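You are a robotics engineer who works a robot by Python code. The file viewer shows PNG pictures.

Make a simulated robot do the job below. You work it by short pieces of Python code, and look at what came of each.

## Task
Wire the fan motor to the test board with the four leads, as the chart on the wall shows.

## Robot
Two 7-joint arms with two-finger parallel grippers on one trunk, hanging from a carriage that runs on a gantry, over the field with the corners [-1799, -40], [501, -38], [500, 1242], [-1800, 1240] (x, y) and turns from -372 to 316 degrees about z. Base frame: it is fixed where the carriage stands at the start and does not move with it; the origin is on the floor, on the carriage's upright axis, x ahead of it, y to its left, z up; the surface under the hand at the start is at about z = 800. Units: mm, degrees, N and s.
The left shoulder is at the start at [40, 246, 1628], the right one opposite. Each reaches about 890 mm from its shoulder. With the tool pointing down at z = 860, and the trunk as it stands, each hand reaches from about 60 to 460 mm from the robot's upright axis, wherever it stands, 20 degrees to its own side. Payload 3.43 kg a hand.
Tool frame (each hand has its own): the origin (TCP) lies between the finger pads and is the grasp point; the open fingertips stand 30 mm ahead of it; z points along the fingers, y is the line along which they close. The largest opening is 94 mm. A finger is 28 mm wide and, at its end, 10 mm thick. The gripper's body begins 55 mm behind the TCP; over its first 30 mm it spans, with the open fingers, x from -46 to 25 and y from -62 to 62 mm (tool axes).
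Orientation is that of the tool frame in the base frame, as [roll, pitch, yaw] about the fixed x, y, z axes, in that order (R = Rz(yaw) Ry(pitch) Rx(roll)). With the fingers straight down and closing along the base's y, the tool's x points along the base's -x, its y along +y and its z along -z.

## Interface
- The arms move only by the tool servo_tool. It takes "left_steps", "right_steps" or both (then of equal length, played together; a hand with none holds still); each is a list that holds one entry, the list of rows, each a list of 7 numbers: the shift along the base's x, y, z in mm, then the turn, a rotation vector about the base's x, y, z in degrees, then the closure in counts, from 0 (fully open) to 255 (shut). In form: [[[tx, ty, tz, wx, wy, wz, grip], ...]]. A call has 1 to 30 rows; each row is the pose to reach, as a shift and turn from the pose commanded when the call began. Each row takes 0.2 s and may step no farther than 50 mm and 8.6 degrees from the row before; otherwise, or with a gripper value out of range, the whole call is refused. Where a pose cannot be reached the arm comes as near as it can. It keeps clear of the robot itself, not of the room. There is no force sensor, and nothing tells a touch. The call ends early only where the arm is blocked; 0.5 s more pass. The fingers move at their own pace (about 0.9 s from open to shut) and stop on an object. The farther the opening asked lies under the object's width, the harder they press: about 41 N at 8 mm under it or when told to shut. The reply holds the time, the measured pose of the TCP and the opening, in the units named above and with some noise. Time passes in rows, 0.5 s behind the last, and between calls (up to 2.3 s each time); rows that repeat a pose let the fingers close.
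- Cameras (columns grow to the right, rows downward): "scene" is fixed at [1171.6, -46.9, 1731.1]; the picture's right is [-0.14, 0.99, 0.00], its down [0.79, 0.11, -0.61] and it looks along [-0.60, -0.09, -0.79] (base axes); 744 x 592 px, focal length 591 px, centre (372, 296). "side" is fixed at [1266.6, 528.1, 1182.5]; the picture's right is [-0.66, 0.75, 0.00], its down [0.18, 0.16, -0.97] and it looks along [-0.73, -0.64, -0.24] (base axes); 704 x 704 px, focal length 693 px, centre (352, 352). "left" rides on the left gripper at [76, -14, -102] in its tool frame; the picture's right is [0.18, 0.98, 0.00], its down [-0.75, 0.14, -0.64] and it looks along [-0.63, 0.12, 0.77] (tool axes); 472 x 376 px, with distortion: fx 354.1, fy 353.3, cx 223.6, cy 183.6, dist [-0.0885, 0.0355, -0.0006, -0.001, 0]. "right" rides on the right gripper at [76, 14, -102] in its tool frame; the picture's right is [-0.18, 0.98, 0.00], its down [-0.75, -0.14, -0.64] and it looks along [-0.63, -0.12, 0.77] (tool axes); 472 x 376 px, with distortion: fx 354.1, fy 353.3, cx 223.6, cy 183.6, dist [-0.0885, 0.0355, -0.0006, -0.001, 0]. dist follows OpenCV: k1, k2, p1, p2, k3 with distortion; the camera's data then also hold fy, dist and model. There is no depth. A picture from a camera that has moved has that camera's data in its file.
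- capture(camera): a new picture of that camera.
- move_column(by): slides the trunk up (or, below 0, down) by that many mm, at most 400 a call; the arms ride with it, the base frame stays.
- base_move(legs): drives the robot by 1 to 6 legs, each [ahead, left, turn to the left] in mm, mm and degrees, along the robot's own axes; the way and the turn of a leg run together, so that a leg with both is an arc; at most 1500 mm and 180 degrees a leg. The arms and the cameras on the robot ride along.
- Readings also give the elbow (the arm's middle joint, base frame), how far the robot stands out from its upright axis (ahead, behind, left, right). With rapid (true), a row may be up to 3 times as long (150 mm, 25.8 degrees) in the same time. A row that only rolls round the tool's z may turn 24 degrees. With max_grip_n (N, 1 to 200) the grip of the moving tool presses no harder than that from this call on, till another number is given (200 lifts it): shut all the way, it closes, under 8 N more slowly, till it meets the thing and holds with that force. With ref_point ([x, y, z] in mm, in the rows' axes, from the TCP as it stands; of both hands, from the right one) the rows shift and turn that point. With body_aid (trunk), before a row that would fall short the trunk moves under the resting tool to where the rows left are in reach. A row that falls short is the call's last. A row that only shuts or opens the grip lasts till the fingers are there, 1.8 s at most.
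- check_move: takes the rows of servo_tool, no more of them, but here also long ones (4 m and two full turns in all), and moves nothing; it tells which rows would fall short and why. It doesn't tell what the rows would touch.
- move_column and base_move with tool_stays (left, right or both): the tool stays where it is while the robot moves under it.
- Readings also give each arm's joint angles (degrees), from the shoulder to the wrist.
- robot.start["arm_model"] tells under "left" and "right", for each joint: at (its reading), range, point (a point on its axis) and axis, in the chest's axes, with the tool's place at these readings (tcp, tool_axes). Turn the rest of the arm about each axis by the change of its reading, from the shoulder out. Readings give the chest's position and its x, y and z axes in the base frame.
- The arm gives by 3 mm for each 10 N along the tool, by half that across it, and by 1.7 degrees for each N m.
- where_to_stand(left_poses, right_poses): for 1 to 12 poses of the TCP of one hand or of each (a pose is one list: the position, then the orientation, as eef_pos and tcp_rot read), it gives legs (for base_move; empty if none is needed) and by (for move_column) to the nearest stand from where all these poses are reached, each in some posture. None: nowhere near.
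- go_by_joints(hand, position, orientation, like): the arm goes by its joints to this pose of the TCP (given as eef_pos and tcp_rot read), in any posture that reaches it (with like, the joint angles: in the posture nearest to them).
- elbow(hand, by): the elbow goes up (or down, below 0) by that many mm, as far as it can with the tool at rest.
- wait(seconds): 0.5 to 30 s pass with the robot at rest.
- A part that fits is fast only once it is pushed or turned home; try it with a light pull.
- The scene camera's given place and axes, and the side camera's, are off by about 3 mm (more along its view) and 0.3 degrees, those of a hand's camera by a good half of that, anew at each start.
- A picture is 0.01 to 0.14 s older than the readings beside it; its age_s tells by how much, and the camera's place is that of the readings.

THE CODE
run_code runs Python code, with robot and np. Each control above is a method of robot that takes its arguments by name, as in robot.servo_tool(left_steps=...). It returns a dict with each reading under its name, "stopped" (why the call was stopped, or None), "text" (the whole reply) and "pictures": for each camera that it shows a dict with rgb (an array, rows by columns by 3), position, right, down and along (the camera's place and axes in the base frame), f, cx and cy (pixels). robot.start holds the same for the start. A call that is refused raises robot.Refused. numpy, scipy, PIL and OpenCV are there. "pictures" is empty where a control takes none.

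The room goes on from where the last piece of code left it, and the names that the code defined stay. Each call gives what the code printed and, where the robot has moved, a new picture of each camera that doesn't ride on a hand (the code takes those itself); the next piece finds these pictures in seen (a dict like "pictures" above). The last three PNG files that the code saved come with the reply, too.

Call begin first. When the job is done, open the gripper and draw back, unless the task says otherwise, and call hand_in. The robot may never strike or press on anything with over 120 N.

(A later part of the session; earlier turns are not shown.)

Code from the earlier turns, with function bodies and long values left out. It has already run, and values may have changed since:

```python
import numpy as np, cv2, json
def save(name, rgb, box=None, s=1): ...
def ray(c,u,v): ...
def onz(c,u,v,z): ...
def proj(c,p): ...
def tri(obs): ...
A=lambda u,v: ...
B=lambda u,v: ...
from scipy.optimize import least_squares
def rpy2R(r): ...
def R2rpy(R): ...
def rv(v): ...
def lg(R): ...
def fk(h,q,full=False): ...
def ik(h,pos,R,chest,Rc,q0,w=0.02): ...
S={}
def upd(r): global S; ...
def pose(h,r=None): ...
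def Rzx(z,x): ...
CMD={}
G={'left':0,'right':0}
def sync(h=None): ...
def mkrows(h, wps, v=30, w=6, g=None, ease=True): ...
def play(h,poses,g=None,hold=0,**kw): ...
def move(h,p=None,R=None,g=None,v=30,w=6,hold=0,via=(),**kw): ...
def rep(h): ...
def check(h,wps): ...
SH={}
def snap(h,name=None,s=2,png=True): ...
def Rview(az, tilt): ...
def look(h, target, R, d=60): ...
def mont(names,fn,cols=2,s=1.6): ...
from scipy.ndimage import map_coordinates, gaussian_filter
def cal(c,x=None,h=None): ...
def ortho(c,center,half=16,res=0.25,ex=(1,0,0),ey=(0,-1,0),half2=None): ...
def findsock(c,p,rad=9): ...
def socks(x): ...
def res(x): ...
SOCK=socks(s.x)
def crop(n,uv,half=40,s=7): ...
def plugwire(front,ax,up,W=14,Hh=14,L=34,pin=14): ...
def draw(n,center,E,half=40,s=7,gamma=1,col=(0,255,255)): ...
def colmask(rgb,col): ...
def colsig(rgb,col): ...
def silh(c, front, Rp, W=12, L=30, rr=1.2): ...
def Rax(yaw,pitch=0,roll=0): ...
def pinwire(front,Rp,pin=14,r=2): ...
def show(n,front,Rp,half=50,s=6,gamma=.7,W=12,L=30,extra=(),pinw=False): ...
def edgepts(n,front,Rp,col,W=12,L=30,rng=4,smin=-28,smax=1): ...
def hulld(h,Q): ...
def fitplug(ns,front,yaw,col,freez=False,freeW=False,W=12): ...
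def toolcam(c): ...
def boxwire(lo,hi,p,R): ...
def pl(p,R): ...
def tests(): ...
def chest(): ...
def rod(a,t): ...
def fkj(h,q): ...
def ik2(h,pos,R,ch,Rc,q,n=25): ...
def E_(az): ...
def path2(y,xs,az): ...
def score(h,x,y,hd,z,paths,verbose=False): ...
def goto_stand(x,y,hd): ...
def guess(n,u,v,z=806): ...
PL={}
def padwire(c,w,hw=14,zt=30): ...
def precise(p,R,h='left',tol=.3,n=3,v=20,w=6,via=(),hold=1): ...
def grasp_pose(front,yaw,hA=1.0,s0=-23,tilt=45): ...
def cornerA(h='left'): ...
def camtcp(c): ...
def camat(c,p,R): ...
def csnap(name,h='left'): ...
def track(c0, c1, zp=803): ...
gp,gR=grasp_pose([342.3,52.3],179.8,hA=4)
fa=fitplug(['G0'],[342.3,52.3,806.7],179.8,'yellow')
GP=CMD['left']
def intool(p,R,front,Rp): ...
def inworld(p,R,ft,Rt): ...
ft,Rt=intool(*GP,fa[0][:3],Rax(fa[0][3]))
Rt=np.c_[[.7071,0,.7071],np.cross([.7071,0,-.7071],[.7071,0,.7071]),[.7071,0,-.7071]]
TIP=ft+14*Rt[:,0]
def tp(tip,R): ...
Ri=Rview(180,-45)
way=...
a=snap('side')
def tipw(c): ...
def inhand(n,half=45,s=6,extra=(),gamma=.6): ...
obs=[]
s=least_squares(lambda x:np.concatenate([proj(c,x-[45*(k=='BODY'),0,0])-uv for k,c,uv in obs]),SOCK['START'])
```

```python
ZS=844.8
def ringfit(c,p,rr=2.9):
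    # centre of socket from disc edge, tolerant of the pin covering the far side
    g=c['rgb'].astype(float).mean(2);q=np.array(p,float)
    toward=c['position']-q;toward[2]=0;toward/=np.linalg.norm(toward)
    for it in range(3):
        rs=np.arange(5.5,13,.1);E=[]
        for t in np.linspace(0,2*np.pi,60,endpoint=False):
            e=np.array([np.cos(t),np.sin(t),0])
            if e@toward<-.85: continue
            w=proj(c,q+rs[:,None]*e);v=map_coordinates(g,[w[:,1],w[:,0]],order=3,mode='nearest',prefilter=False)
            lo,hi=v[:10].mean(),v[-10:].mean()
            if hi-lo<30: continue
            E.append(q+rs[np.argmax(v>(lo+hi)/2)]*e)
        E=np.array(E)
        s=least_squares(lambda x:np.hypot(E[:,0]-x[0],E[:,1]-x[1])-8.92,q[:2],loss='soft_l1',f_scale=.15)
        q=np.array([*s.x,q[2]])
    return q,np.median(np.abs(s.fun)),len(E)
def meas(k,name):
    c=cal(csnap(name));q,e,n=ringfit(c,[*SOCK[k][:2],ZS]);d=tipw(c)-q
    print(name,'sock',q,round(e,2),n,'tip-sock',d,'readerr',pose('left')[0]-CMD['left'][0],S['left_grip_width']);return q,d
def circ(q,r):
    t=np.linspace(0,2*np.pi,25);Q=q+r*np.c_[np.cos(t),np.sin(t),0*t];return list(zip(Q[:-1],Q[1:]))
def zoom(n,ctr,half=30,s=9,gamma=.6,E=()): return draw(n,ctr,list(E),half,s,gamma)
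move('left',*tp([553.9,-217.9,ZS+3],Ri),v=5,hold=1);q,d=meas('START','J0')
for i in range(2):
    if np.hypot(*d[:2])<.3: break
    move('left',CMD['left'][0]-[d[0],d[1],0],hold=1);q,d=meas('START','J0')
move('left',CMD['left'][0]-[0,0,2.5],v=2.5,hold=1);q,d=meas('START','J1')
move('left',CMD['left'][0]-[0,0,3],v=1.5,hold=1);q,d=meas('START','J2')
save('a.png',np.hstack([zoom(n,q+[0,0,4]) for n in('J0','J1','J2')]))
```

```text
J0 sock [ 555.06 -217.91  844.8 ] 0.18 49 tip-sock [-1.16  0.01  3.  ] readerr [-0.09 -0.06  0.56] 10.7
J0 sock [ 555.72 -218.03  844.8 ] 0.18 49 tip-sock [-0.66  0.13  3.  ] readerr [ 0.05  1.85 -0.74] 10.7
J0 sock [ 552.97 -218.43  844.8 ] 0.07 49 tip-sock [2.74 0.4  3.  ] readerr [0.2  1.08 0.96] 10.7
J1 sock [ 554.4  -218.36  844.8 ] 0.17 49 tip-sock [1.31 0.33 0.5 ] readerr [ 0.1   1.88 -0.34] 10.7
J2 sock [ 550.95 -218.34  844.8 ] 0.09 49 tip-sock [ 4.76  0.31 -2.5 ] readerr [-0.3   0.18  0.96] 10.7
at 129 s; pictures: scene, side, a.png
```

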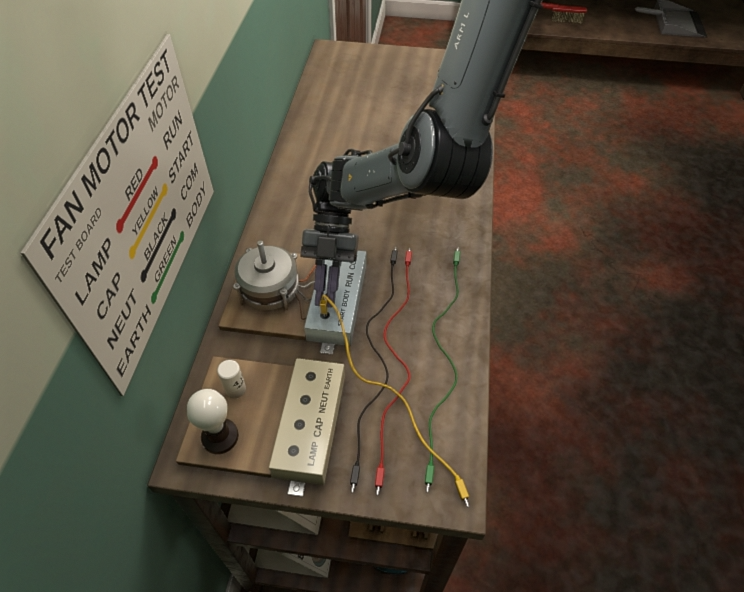

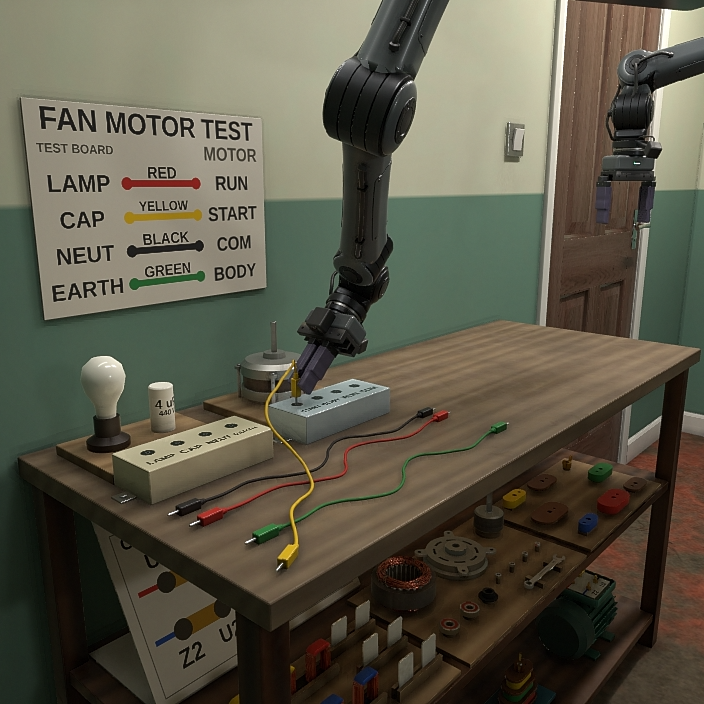

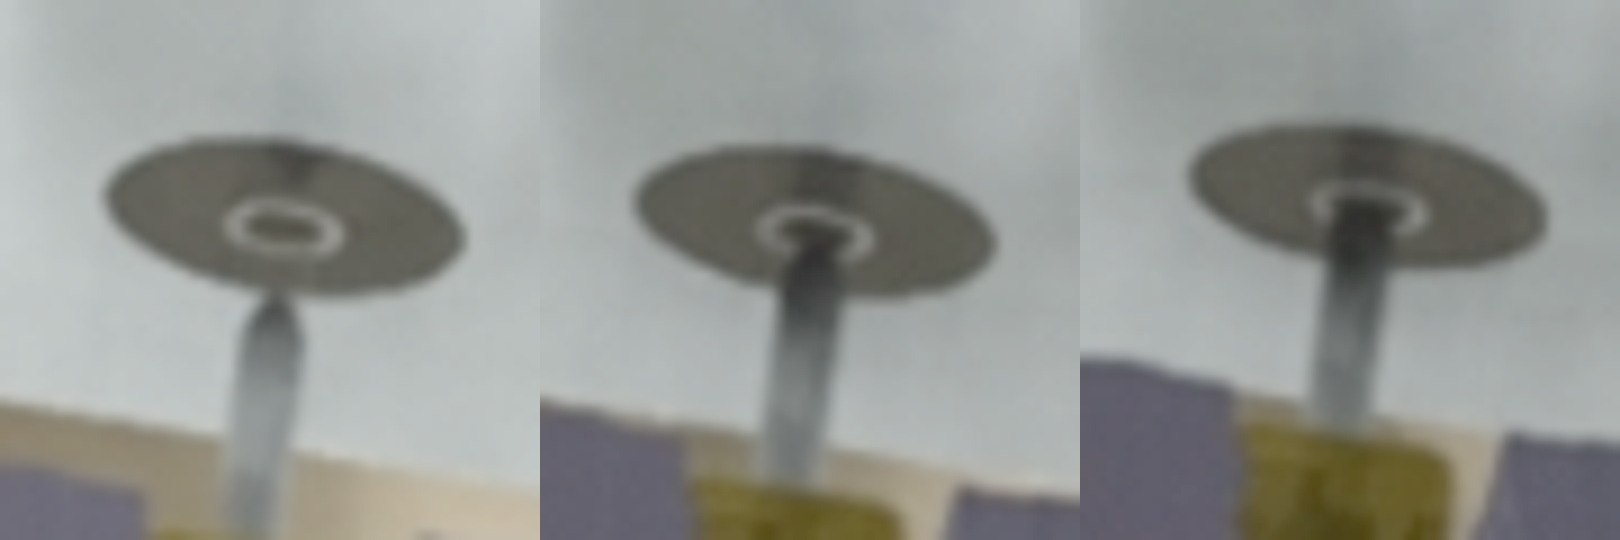

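```python
def depth(n,k):
    # how far the pin tip is below the socket face, assuming the pin is on the socket's axis
    c=cal(SH[n]);q,e,_=ringfit(c,[*SOCK[k][:2],ZS]) if True else None
    o=c['position'];dv=q-o;t=tipw(c);lam=((t-o)[:2]@dv[:2])/(dv[:2]@dv[:2]);s_=o+lam*dv
    return s_[2]-t[2],(t-s_)[:2]
for n in('J0','J1','J2'): print(n,depth(n,'START'))
move('left',CMD['left'][0]-[0,0,3],v=1.5,hold=1);q,d=meas('START','J3');print(depth('J3','START'))
save('a.png',np.hstack([zoom('J3',SOCK['START']+[0,0,4]),inhand('J3',45,6)]))
```

```text
J0 (np.float64(-4.257683413463269), array([-0.01,  0.13]))
J1 (np.float64(-1.0797356376426706), array([-0.02,  0.2 ]))
J2 (np.float64(0.48224662269205965), array([ 0.02, -0.17]))
J3 sock [ 554.57 -218.07  844.8 ] 0.12 49 tip-sock [ 1.14  0.03 -5.5 ] readerr [-2.    1.08 -0.84] 10.7
(np.float64(5.052013778512105), array([ 0.01, -0.08]))
at 130 s; pictures: scene, side, a.png
```

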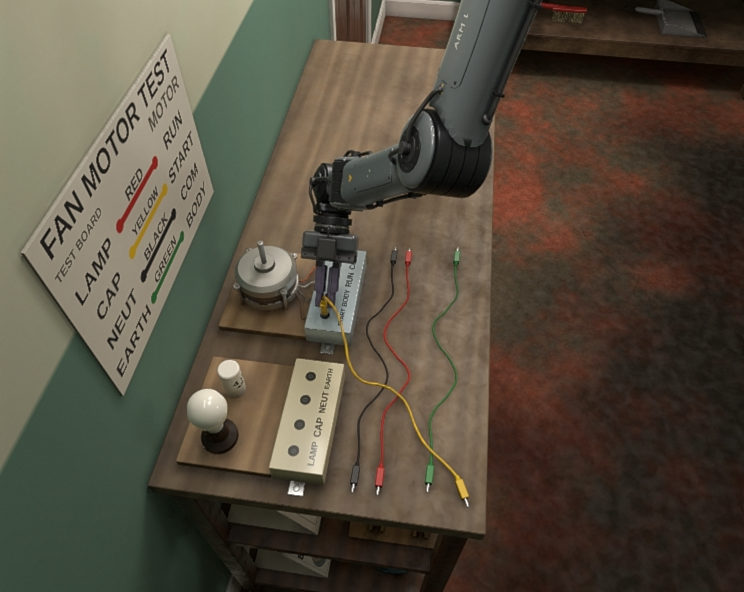

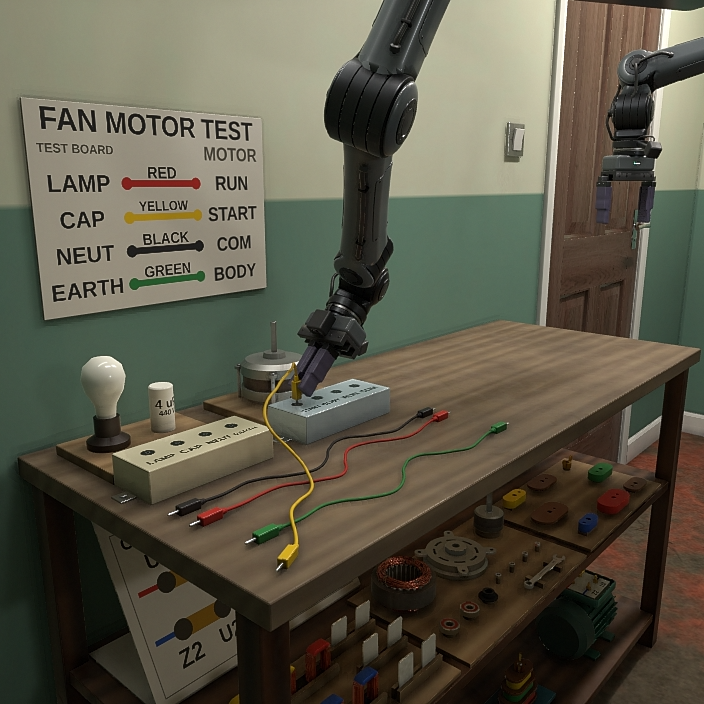

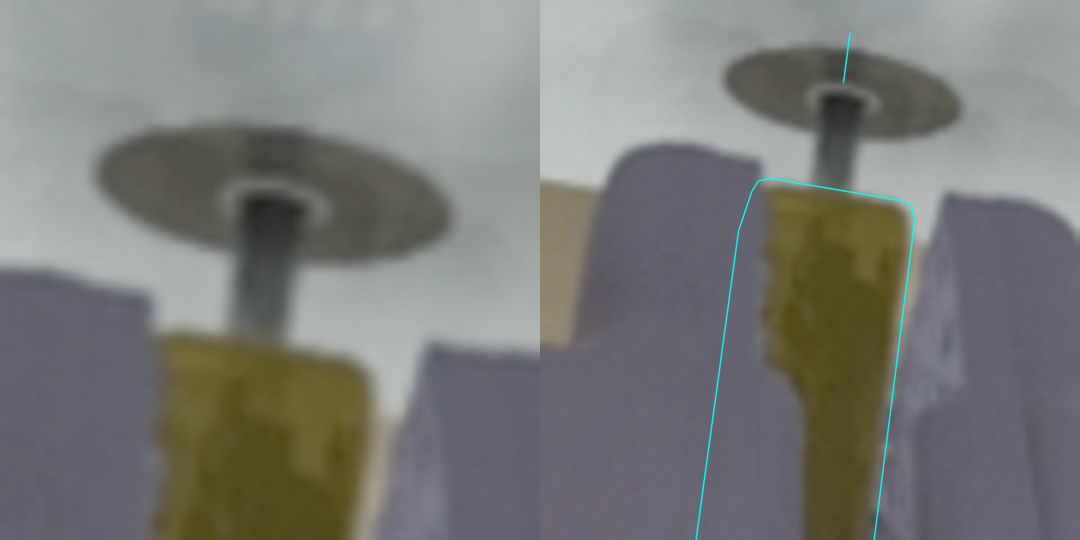

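```python
move('left',CMD['left'][0]-[1,0.2,4],v=1.5,hold=1);q,d=meas('START','J4');print(depth('J4','START'))
move('left',CMD['left'][0]-[0,0,3],v=1.5,hold=1);csnap('J5');rep('left')
move('left',CMD['left'][0]-[0,0,3],v=1.5,hold=1);csnap('J6');rep('left')
save('a.png',np.hstack([inhand(n,45,6) for n in('J4','J5','J6')]))
save('b.png',snap('side')['rgb'],(250,340,370,440),8)
```

```text
J4 sock [ 549.69 -218.71  844.8 ] 0.07 46 tip-sock [ 5.02  0.48 -9.5 ] readerr [-1.1   1.38  1.56] 10.7
(np.float64(7.598907164657362), array([ 0.  , -0.02]))
left pos [ 527.2 -217.9  882.1] err [-1.4   0.18  2.76] rerr [ 0.  -0.4  0.2] w 10.7 q [-4.2, 28.0, -34.3, 67.7, 0.8, -89.1, 150.2] chest z 1573.8
left pos [ 527.1 -217.9  878.8] err [-1.5   0.18  2.46] rerr [ 0.  -0.4  0.2] w 10.7 q [-3.8, 27.7, -34.5, 66.7, 0.9, -88.6, 150.2] chest z 1573.7
at 133 s; pictures: scene, side, a.png, b.png
```

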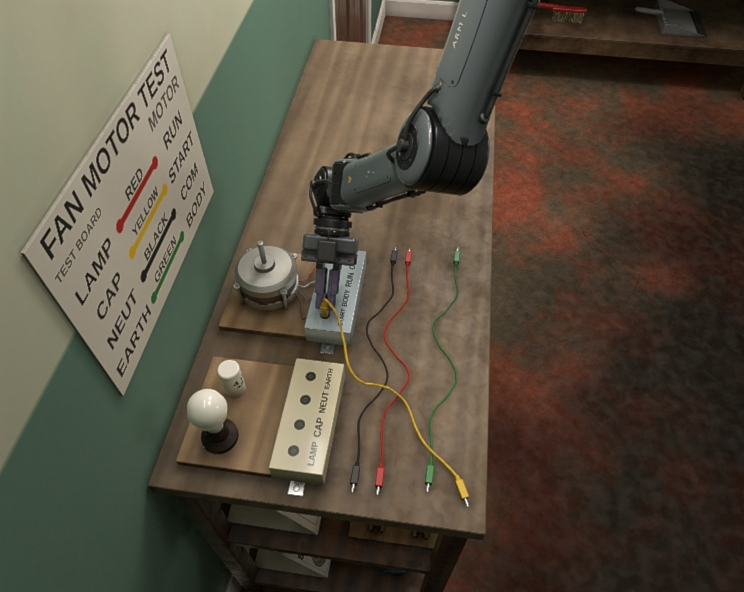

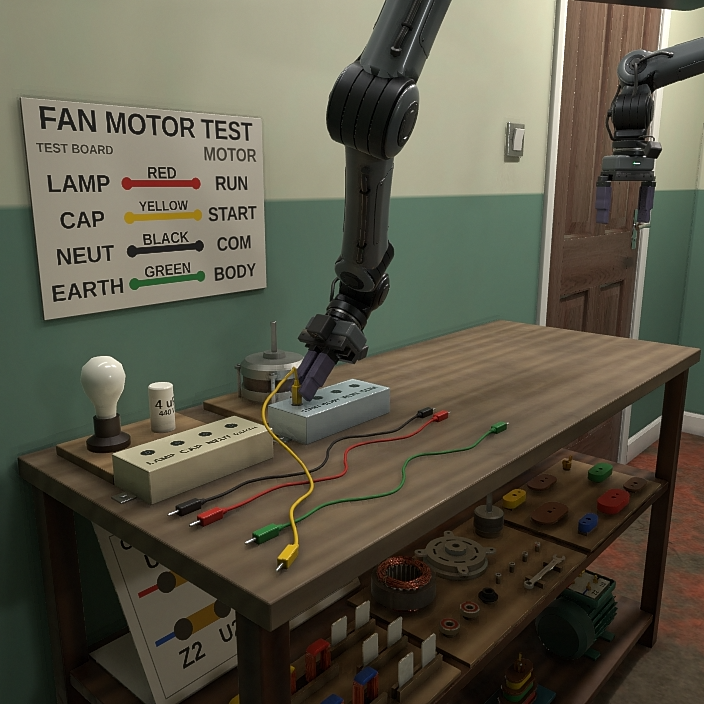

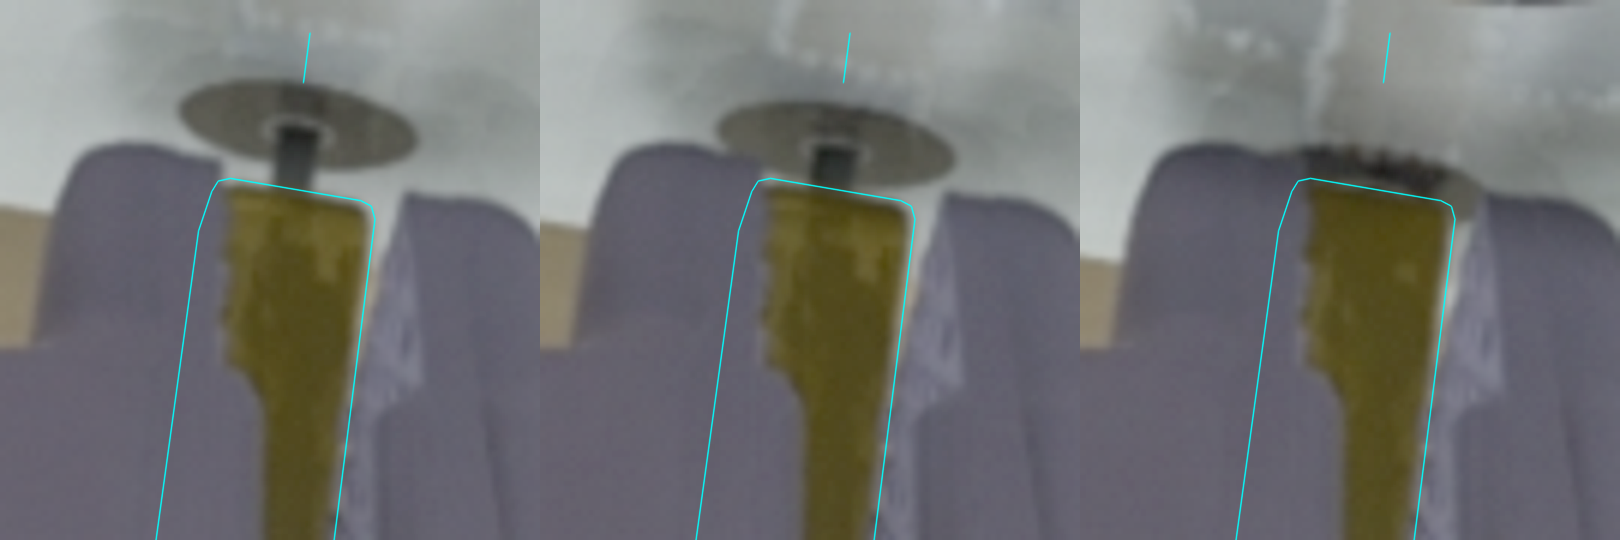

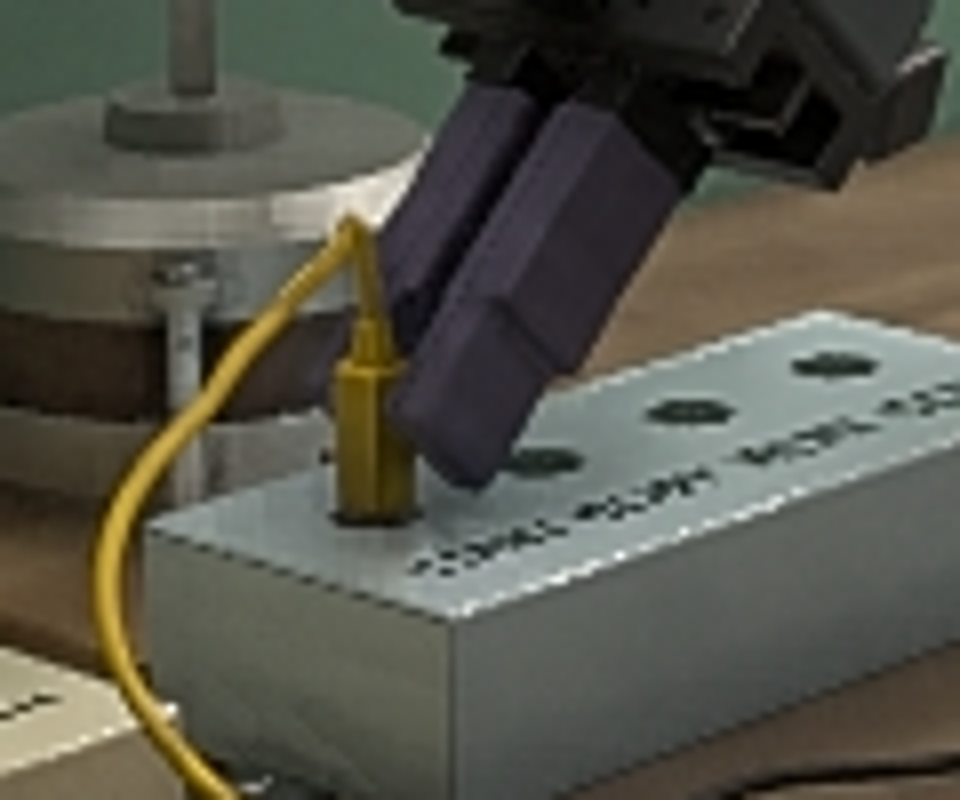

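```python
def vshift(n0,n1,mask=None):
    # downward travel of the hand between two pictures, from features on the box top
    c0,c1=cal(SH[n0]),SH[n1]
    g0=cv2.cvtColor(c0['rgb'],cv2.COLOR_RGB2GRAY);g1=cv2.cvtColor(c1['rgb'],cv2.COLOR_RGB2GRAY)
    m=np.zeros_like(g0);m[6:170,6:-6]=255;m[80:,140:320]=0;m[:,195:275]=0
    p0=cv2.goodFeaturesToTrack(cv2.GaussianBlur(g0,(0,0),1),80,0.03,6,mask=m)
    p1,st,_=cv2.calcOpticalFlowPyrLK(g0,g1,p0,None,winSize=(15,15),maxLevel=2)
    W=np.array([onz(c0,*p,ZS) for p in p0[:,0]]);ok=(st[:,0]==1)&(W[:,1]<-168)&(W[:,1]>-250)&(np.linalg.norm(W-c0['position'],axis=1)<230)
    if ok.sum()<2: return None
    s=least_squares(lambda d:np.r_[(proj(c0,W[ok]-d)-p1[ok,0]).ravel(),d[:2]*10],[0,0,0],loss='soft_l1',f_scale=.3)
    return round(-s.x[2],2),int(ok.sum())
print(vshift('J3','J4'),vshift('J4','J5'),vshift('J5','J6'))
move('left',CMD['left'][0]-[0,0,2],v=1.5,hold=1);csnap('J7');rep('left');print(vshift('J6','J7'))
move('left',CMD['left'][0]-[0,0,2],v=1.5,hold=1);csnap('J8');rep('left');print(vshift('J7','J8'))
save('a.png',np.hstack([inhand(n,65,4) for n in('J6','J7','J8')]))
```

```text
(np.float64(2.76), 21) (np.float64(1.67), 24) (np.float64(3.07), 32)
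left pos [ 528.5 -218.2  877.9] err [-0.1  -0.12  3.56] rerr [ 0.14 -0.5   0.44] w 10.7 q [-3.5, 27.5, -34.6, 66.1, 0.9, -88.4, 150.1] chest z 1573.7
(np.float64(1.4), 29)
left pos [ 528.3 -218.2  877.7] err [-0.3  -0.12  5.36] rerr [ 0.07 -0.7   0.27] w 10.7 q [-3.3, 27.4, -35.0, 65.8, 1.0, -88.6, 150.2] chest z 1573.8
(np.float64(0.37), 31)
at 134 s; pictures: scene, side, a.png
```

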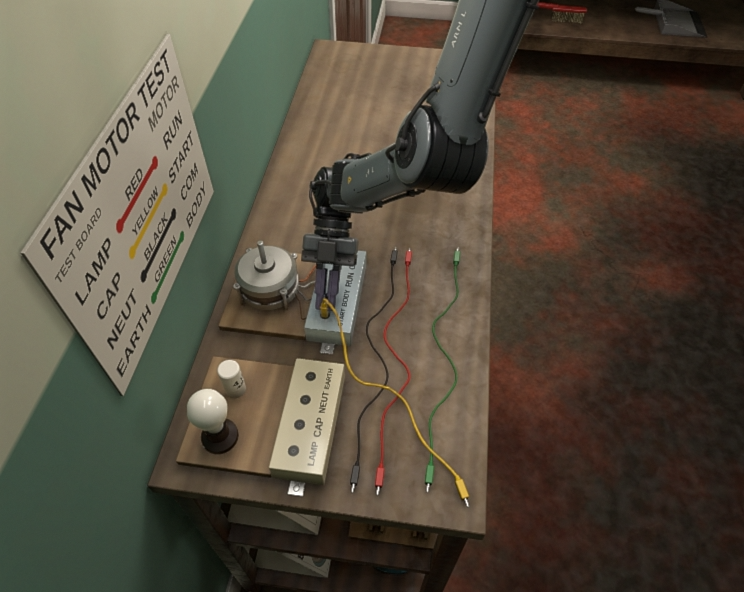

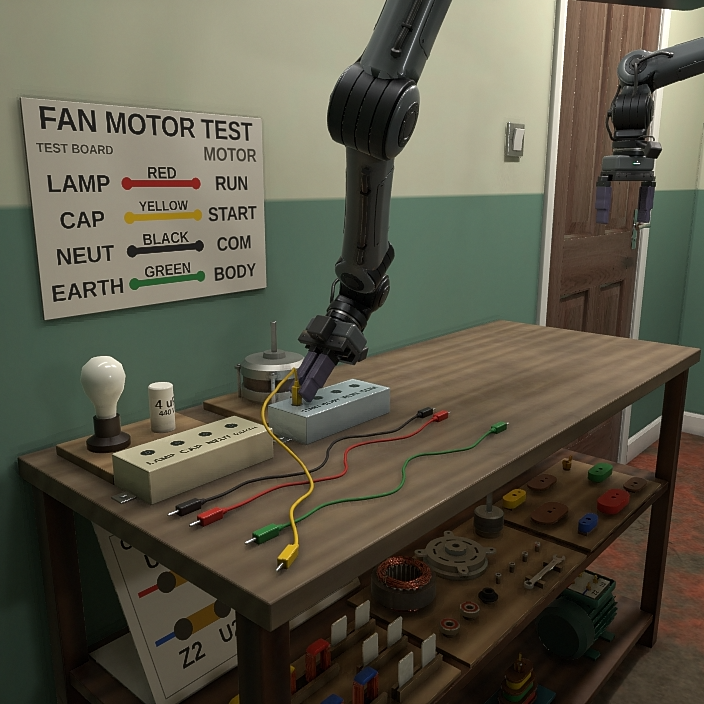

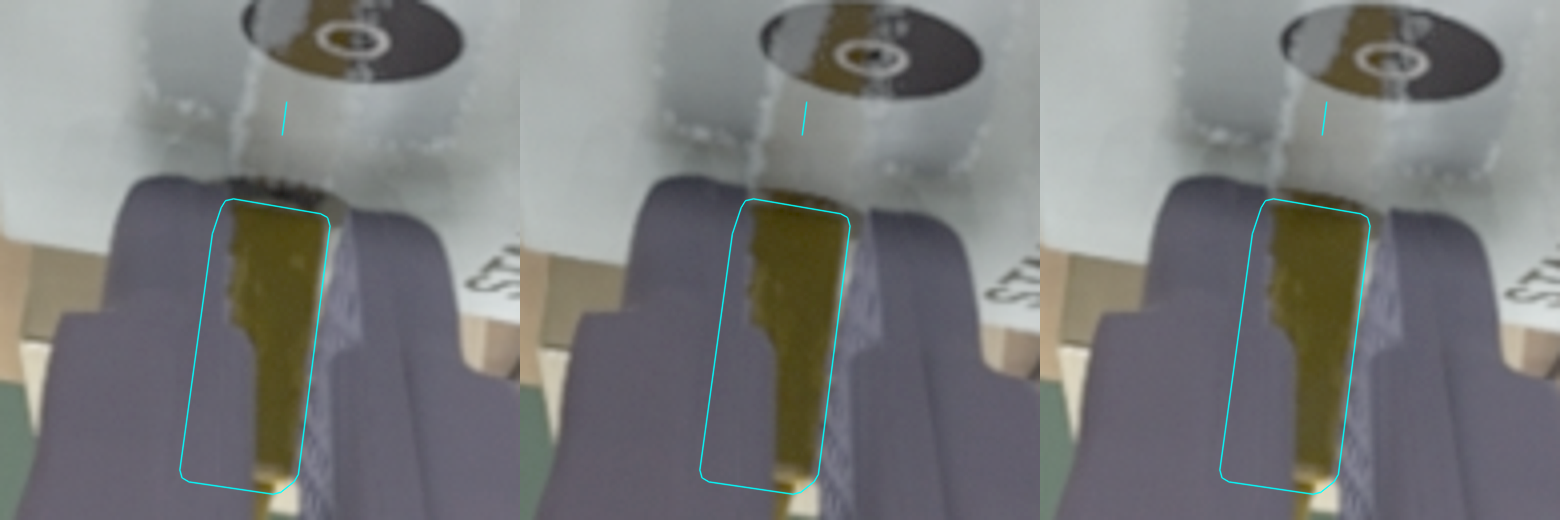

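```python
z0=CMD['left'][0].copy()
for up in(4,5.5,6.5,7.2):
    move('left',z0+[0,0,up],v=2,hold=1);csnap('K');print(up,vshift('J8','K'),pose('left')[0]-CMD['left'][0])
move('left',z0,v=1.5,hold=1);csnap('K');print('again',vshift('J8','K'),pose('left')[0]-CMD['left'][0])
```

```text
4 (np.float64(-0.33), 31) [-0.    0.08  1.56]
5.5 (np.float64(-0.7), 31) [0.2  0.08 0.26]
6.5 (np.float64(-0.96), 31) [ 0.4   0.18 -0.64]
7.2 (np.float64(-0.98), 31) [ 0.4   0.18 -1.34]
again (np.float64(-0.02), 31) [-0.3  -0.12  5.36]
at 137 s; pictures: scene, side
```

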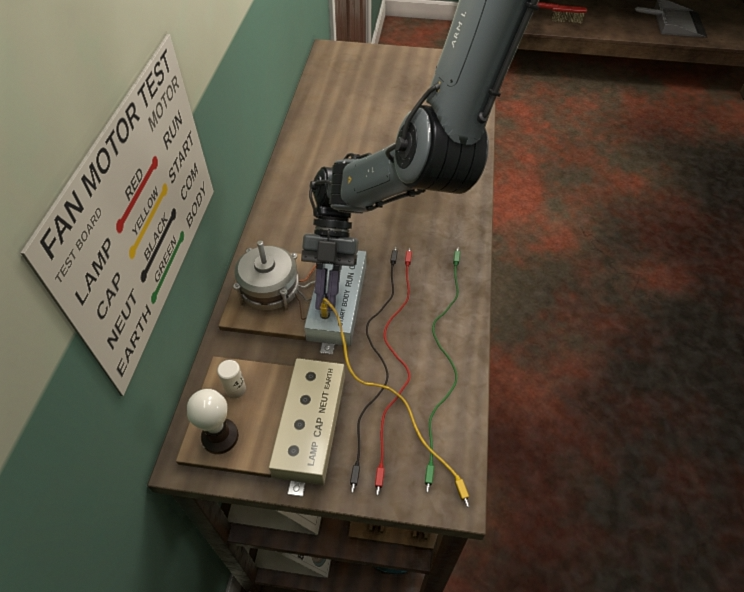

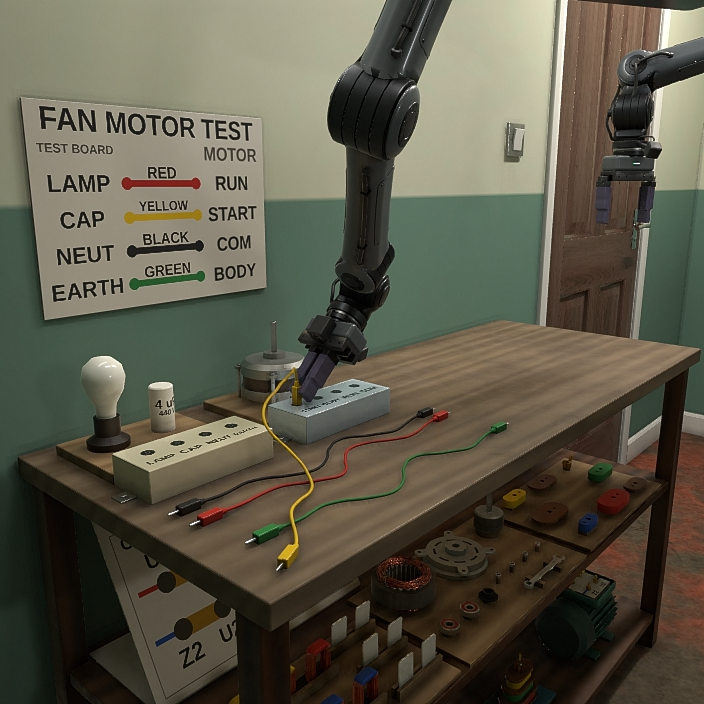

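```python
move('left',z0+[0,0,4.5],v=2,hold=1)
move('left',g=190,hold=5)
p,R=CMD['left'];move('left',p-R[:,2]*20,v=6,hold=1);csnap('K1')
move('left',p-R[:,2]*45,v=10,hold=1);csnap('K2')
save('a.png',np.hstack([show(n,SOCK['START'],Rax(0,90),60,6,.6) for n in('K1','K2')]))
save('b.png',snap('side')['rgb'],(250,340,370,440),8)
```

```text
at 143 s; pictures: scene, side, a.png, b.png
```

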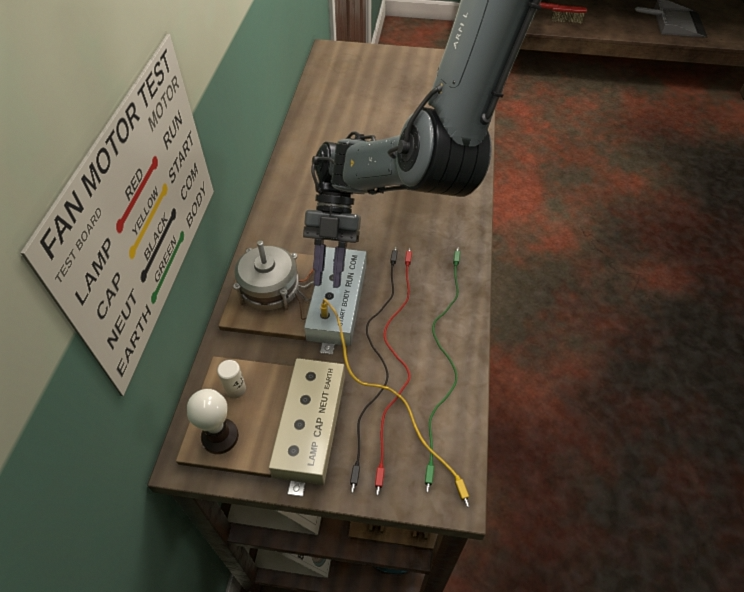

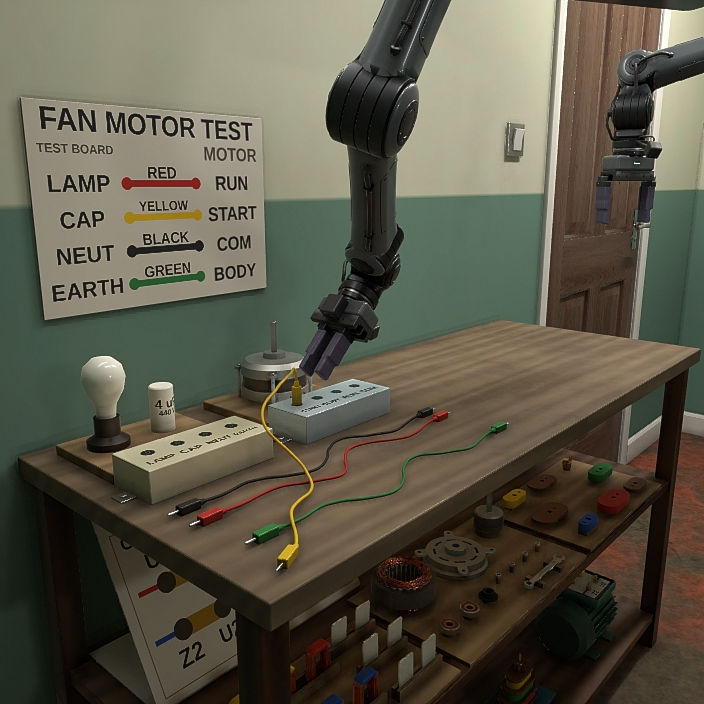

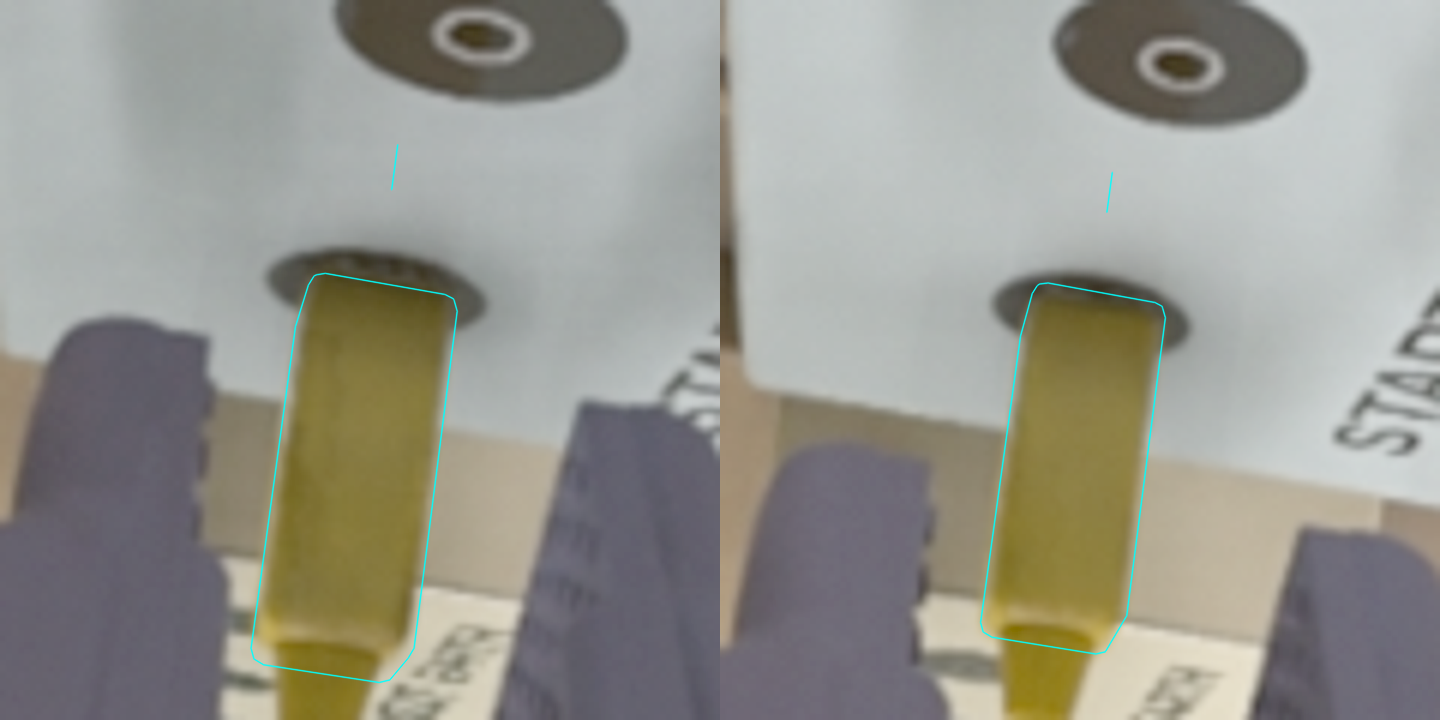

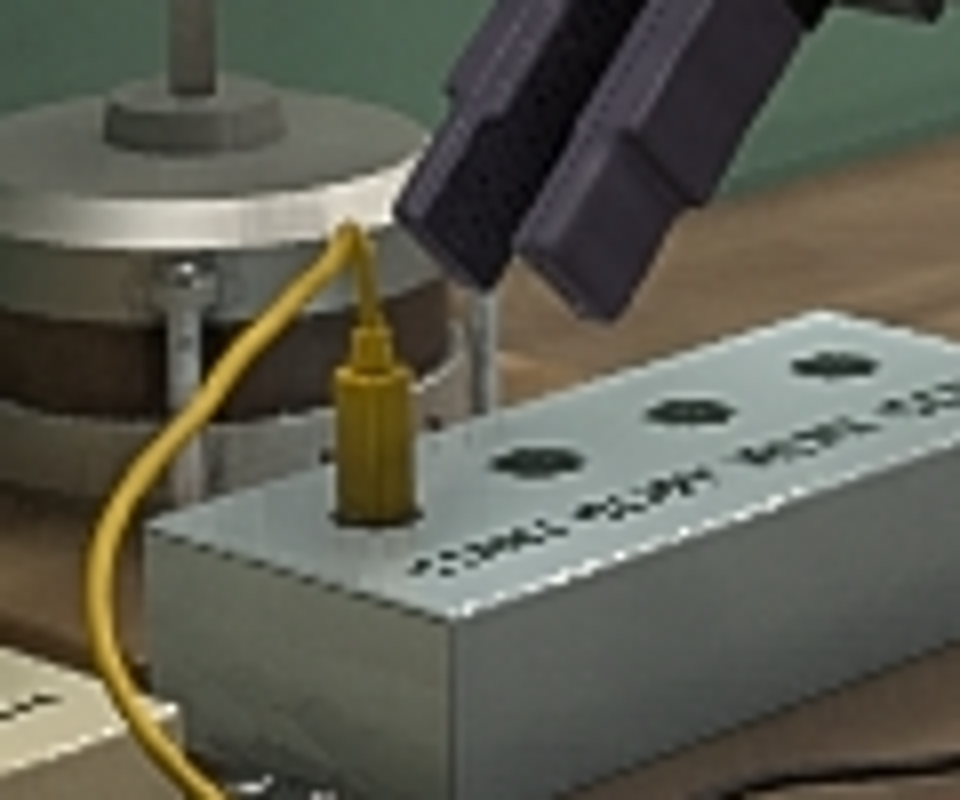

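```python
def hover(col,front,yaw,via=(),g=196,tilt=45):
    gp,gR=grasp_pose(front,yaw,hA=1.8,s0=-23.2,tilt=tilt)
    G['left']=g
    move('left',gp+[0,0,30],gR,via=via,v=22,w=5,hold=2);csnap('H0')
    f=fitplug(['H0'],[front[0],front[1],806.5],yaw,col);print('hover',f)
    gp,gR=grasp_pose(f[0][:3],f[0][3],hA=1.8,s0=-23.2,tilt=tilt)
    move('left',gp+[0,0,15],gR,v=8,hold=1);csnap('H1')
    f1=fitplug(['H1'],f[0][:3],f[0][3],col);print('hover2',f1);rep('left')
    save('a.png',np.hstack([show(n,x[0][:3],Rax(x[0][3]),70,5) for n,x in(('H0',f),('H1',f1))]))
    return f1[0]
move('left',[450,-150,960],Rview(180,-15),v=20,w=5)
F=hover('green',PL['green'][:3],PL['green'][3],via=[([380,0,930],Rview(180,25))])
```

```text
hover (array([328.54,  18.63, 806.5 , 177.03,  12.  ]), np.float64(0.7439420859367868), 77)
hover2 (array([327.63,  19.65, 806.5 , 176.9 ,  11.96]), np.float64(0.5065414646027677), 118)
left pos [363.1  15.8 846.6] err [ 0.09 -1.05 -1.31] rerr [-0.14  0.01  0.01] w 21.8 q [-32.8, -1.0, 20.3, 67.1, -56.6, -14.2, 125.6] chest z 1573.1
at 148 s; pictures: scene, side, a.png
```

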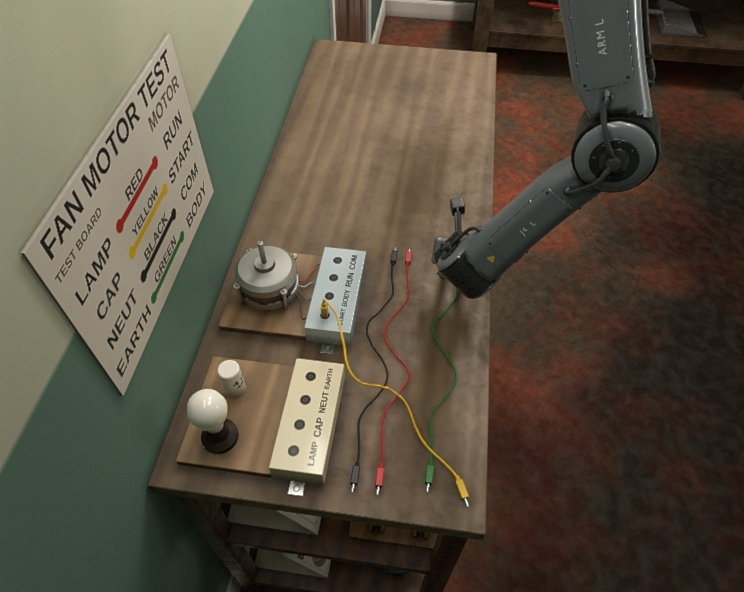

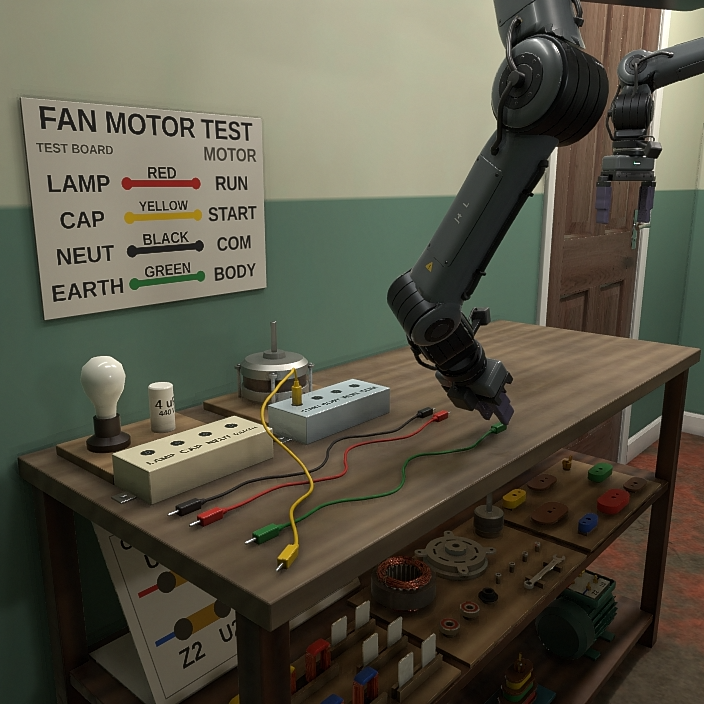

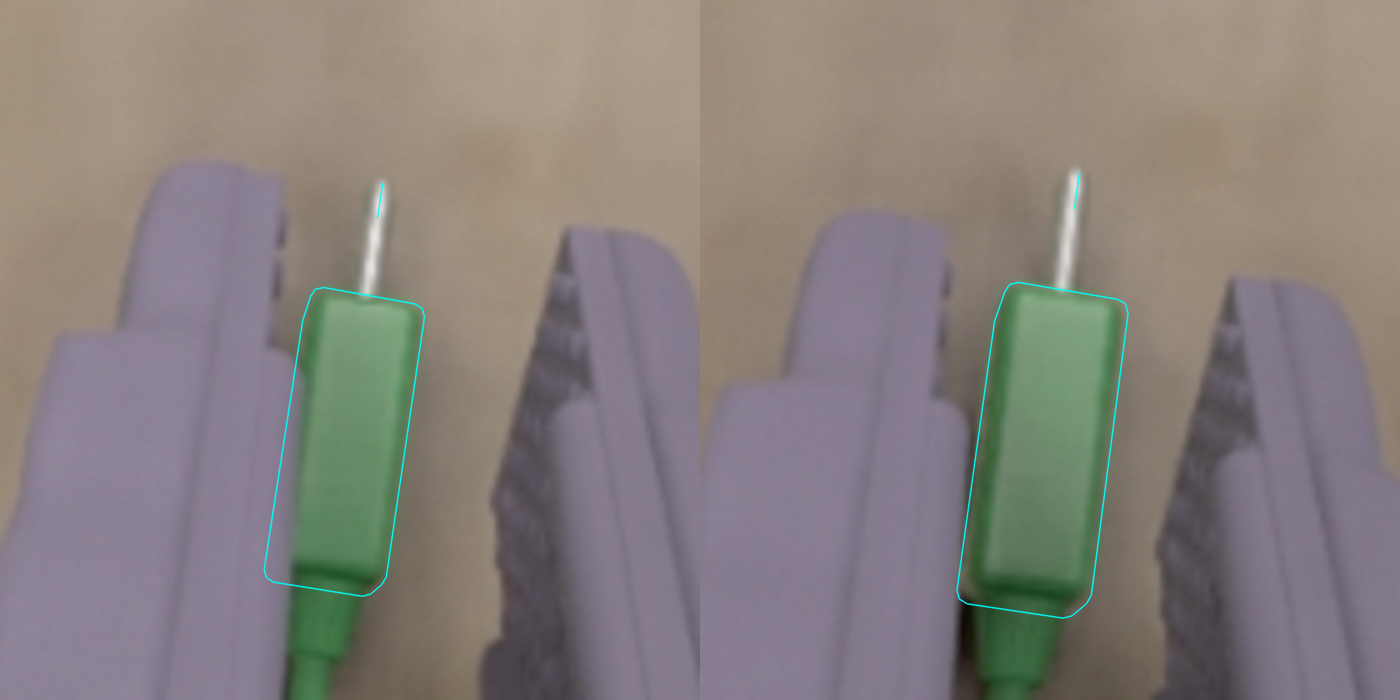

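```python
def grab(col,F,tilt=45):
    global ft,TIP,Rt
    gp,gR=grasp_pose(F[:3],F[3],hA=1.8,s0=-23.4,tilt=tilt)
    move('left',gp,gR,v=5,hold=1);csnap('G0')
    fa=fitplug(['G0'],[F[0],F[1],806.0],F[3],col,W=11.3);print('G0',fa)
    ft,_=intool(*CMD['left'],fa[0][:3],Rax(fa[0][3]));ft[1]=0
    t=np.radians(tilt);a=np.array([np.cos(t),0,np.sin(t)]);u=np.array([np.sin(t),0,-np.cos(t)]);Rt=np.c_[a,np.cross(u,a),u]
    TIP=ft+14*a;print('ft',ft,'B above face',-(np.array([14,0,30])-ft)@a)
    move('left',g=255,hold=5);csnap('G1')
    move('left',CMD['left'][0]+[0,0,25],v=8,hold=1);rep('left');csnap('G2')
    save('a.png',np.hstack([inhand(n,60,5) for n in['G0','G1','G2']]))
grab('green',F)
```

```text
G0 (array([326.85,  18.48, 806.  , 178.11,  11.14]), np.float64(1.4231445258006274), 128)
ft [ 6.02  0.   44.08] B above face 4.319718767775328
left pos [362.4  16.5 858.5] err [ 0.1  -1.28  0.59] rerr [-0.08 -0.1  -0.33] w 10.4 q [-34.3, -1.5, 20.4, 70.3, -57.4, -15.5, 126.8] chest z 1573.1
at 153 s; pictures: scene, side, a.png
```

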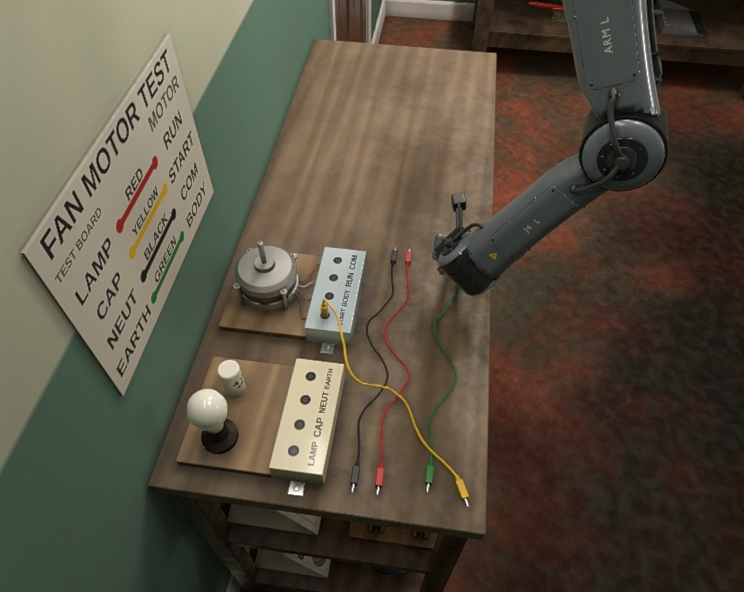

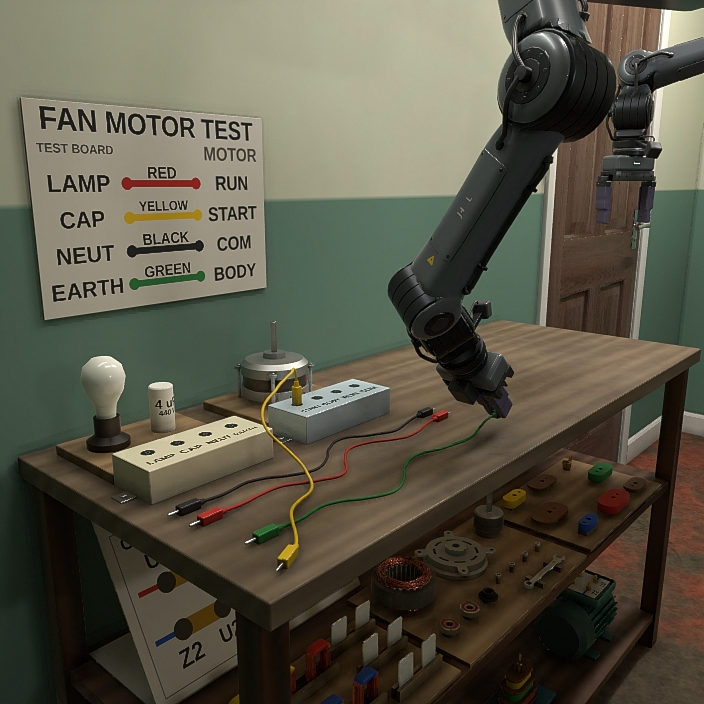

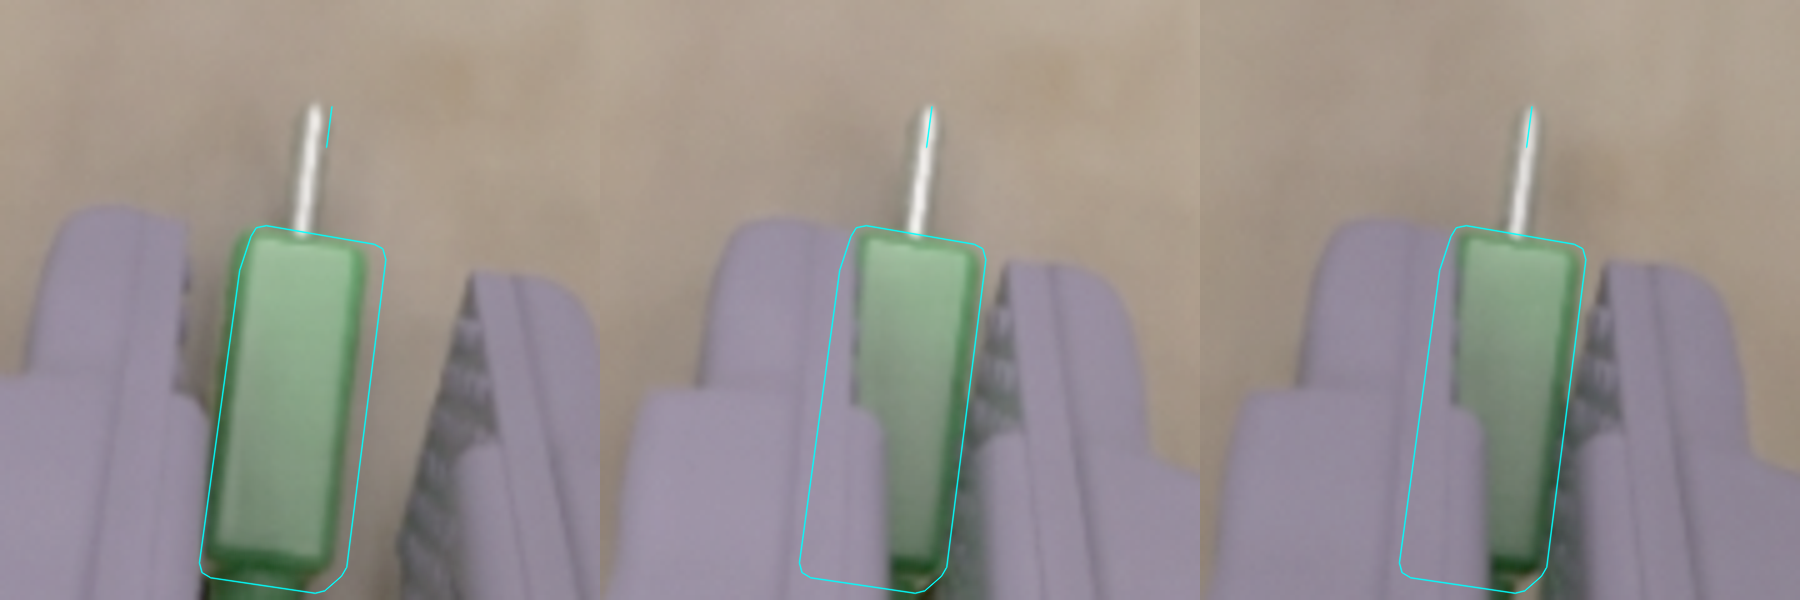

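```python
def approach(k,az,via,off=(0.7,-0.5)):
    global Ri,AZ
    AZ=az;Ri=Rview(az,-TILT2);tgt=np.array([SOCK[k][0]+off[0],SOCK[k][1]+off[1],ZS])
    way=[tp(*w) for w in via]+[tp(tgt+[0,0,22],Ri)]
    r=check('left',way+[tp(tgt-[0,0,20],Ri)])
    if 'every row' not in r['text']: raise RuntimeError('reach')
    move('left',*way[-1],via=way[:-1],v=15,w=4,hold=1)
    move('left',*tp(tgt+[0,0,12],Ri),v=5,hold=1);q,d=meas(k,'I0')
    move('left',*tp(tgt+[0,0,7],Ri),v=5,hold=1);q,d=meas(k,'I1')
    lat=depth('I1',k);print(lat)
    move('left',CMD['left'][0]-[*lat[1],4],v=4,hold=1);q,d=meas(k,'J0');print(depth('J0',k));rep('left')
    save('a.png',np.hstack([inhand('I0',60,5),inhand('J0',60,5)]))
TILT2=45
approach('BODY',180,[([360,10,900],Rview(180,30)),([420,-100,915],Rview(180,-5)),([485,-205,890],Rview(180,-40))])
```

```text
every row is in reach
I0 sock [ 509.6  -218.87  844.8 ] 0.13 49 tip-sock [-0.12  0.82 12.  ] readerr [-2.26  1.05 -0.33] 10.4
I1 sock [ 508.42 -218.42  844.8 ] 0.13 49 tip-sock [1.06 0.36 7.  ] readerr [-0.86  0.25  0.47] 10.4
(np.float64(-7.5317997029657135), array([-0.03,  0.26]))
J0 sock [ 508.35 -218.4   844.8 ] 0.12 49 tip-sock [1.15 0.09 3.  ] readerr [-1.09  1.01  0.27] 10.4
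(np.float64(-3.533314804966494), array([ 0.  , -0.02]))
left pos [ 481.5 -217.3  897.5] err [-1.09  1.01  0.27] rerr [ 0.21 -0.   -0.09] w 10.4 q [-1.8, 26.0, -36.4, 70.4, 1.2, -94.3, 150.5] chest z 1573.5
at 161 s; pictures: scene, side, a.png
```

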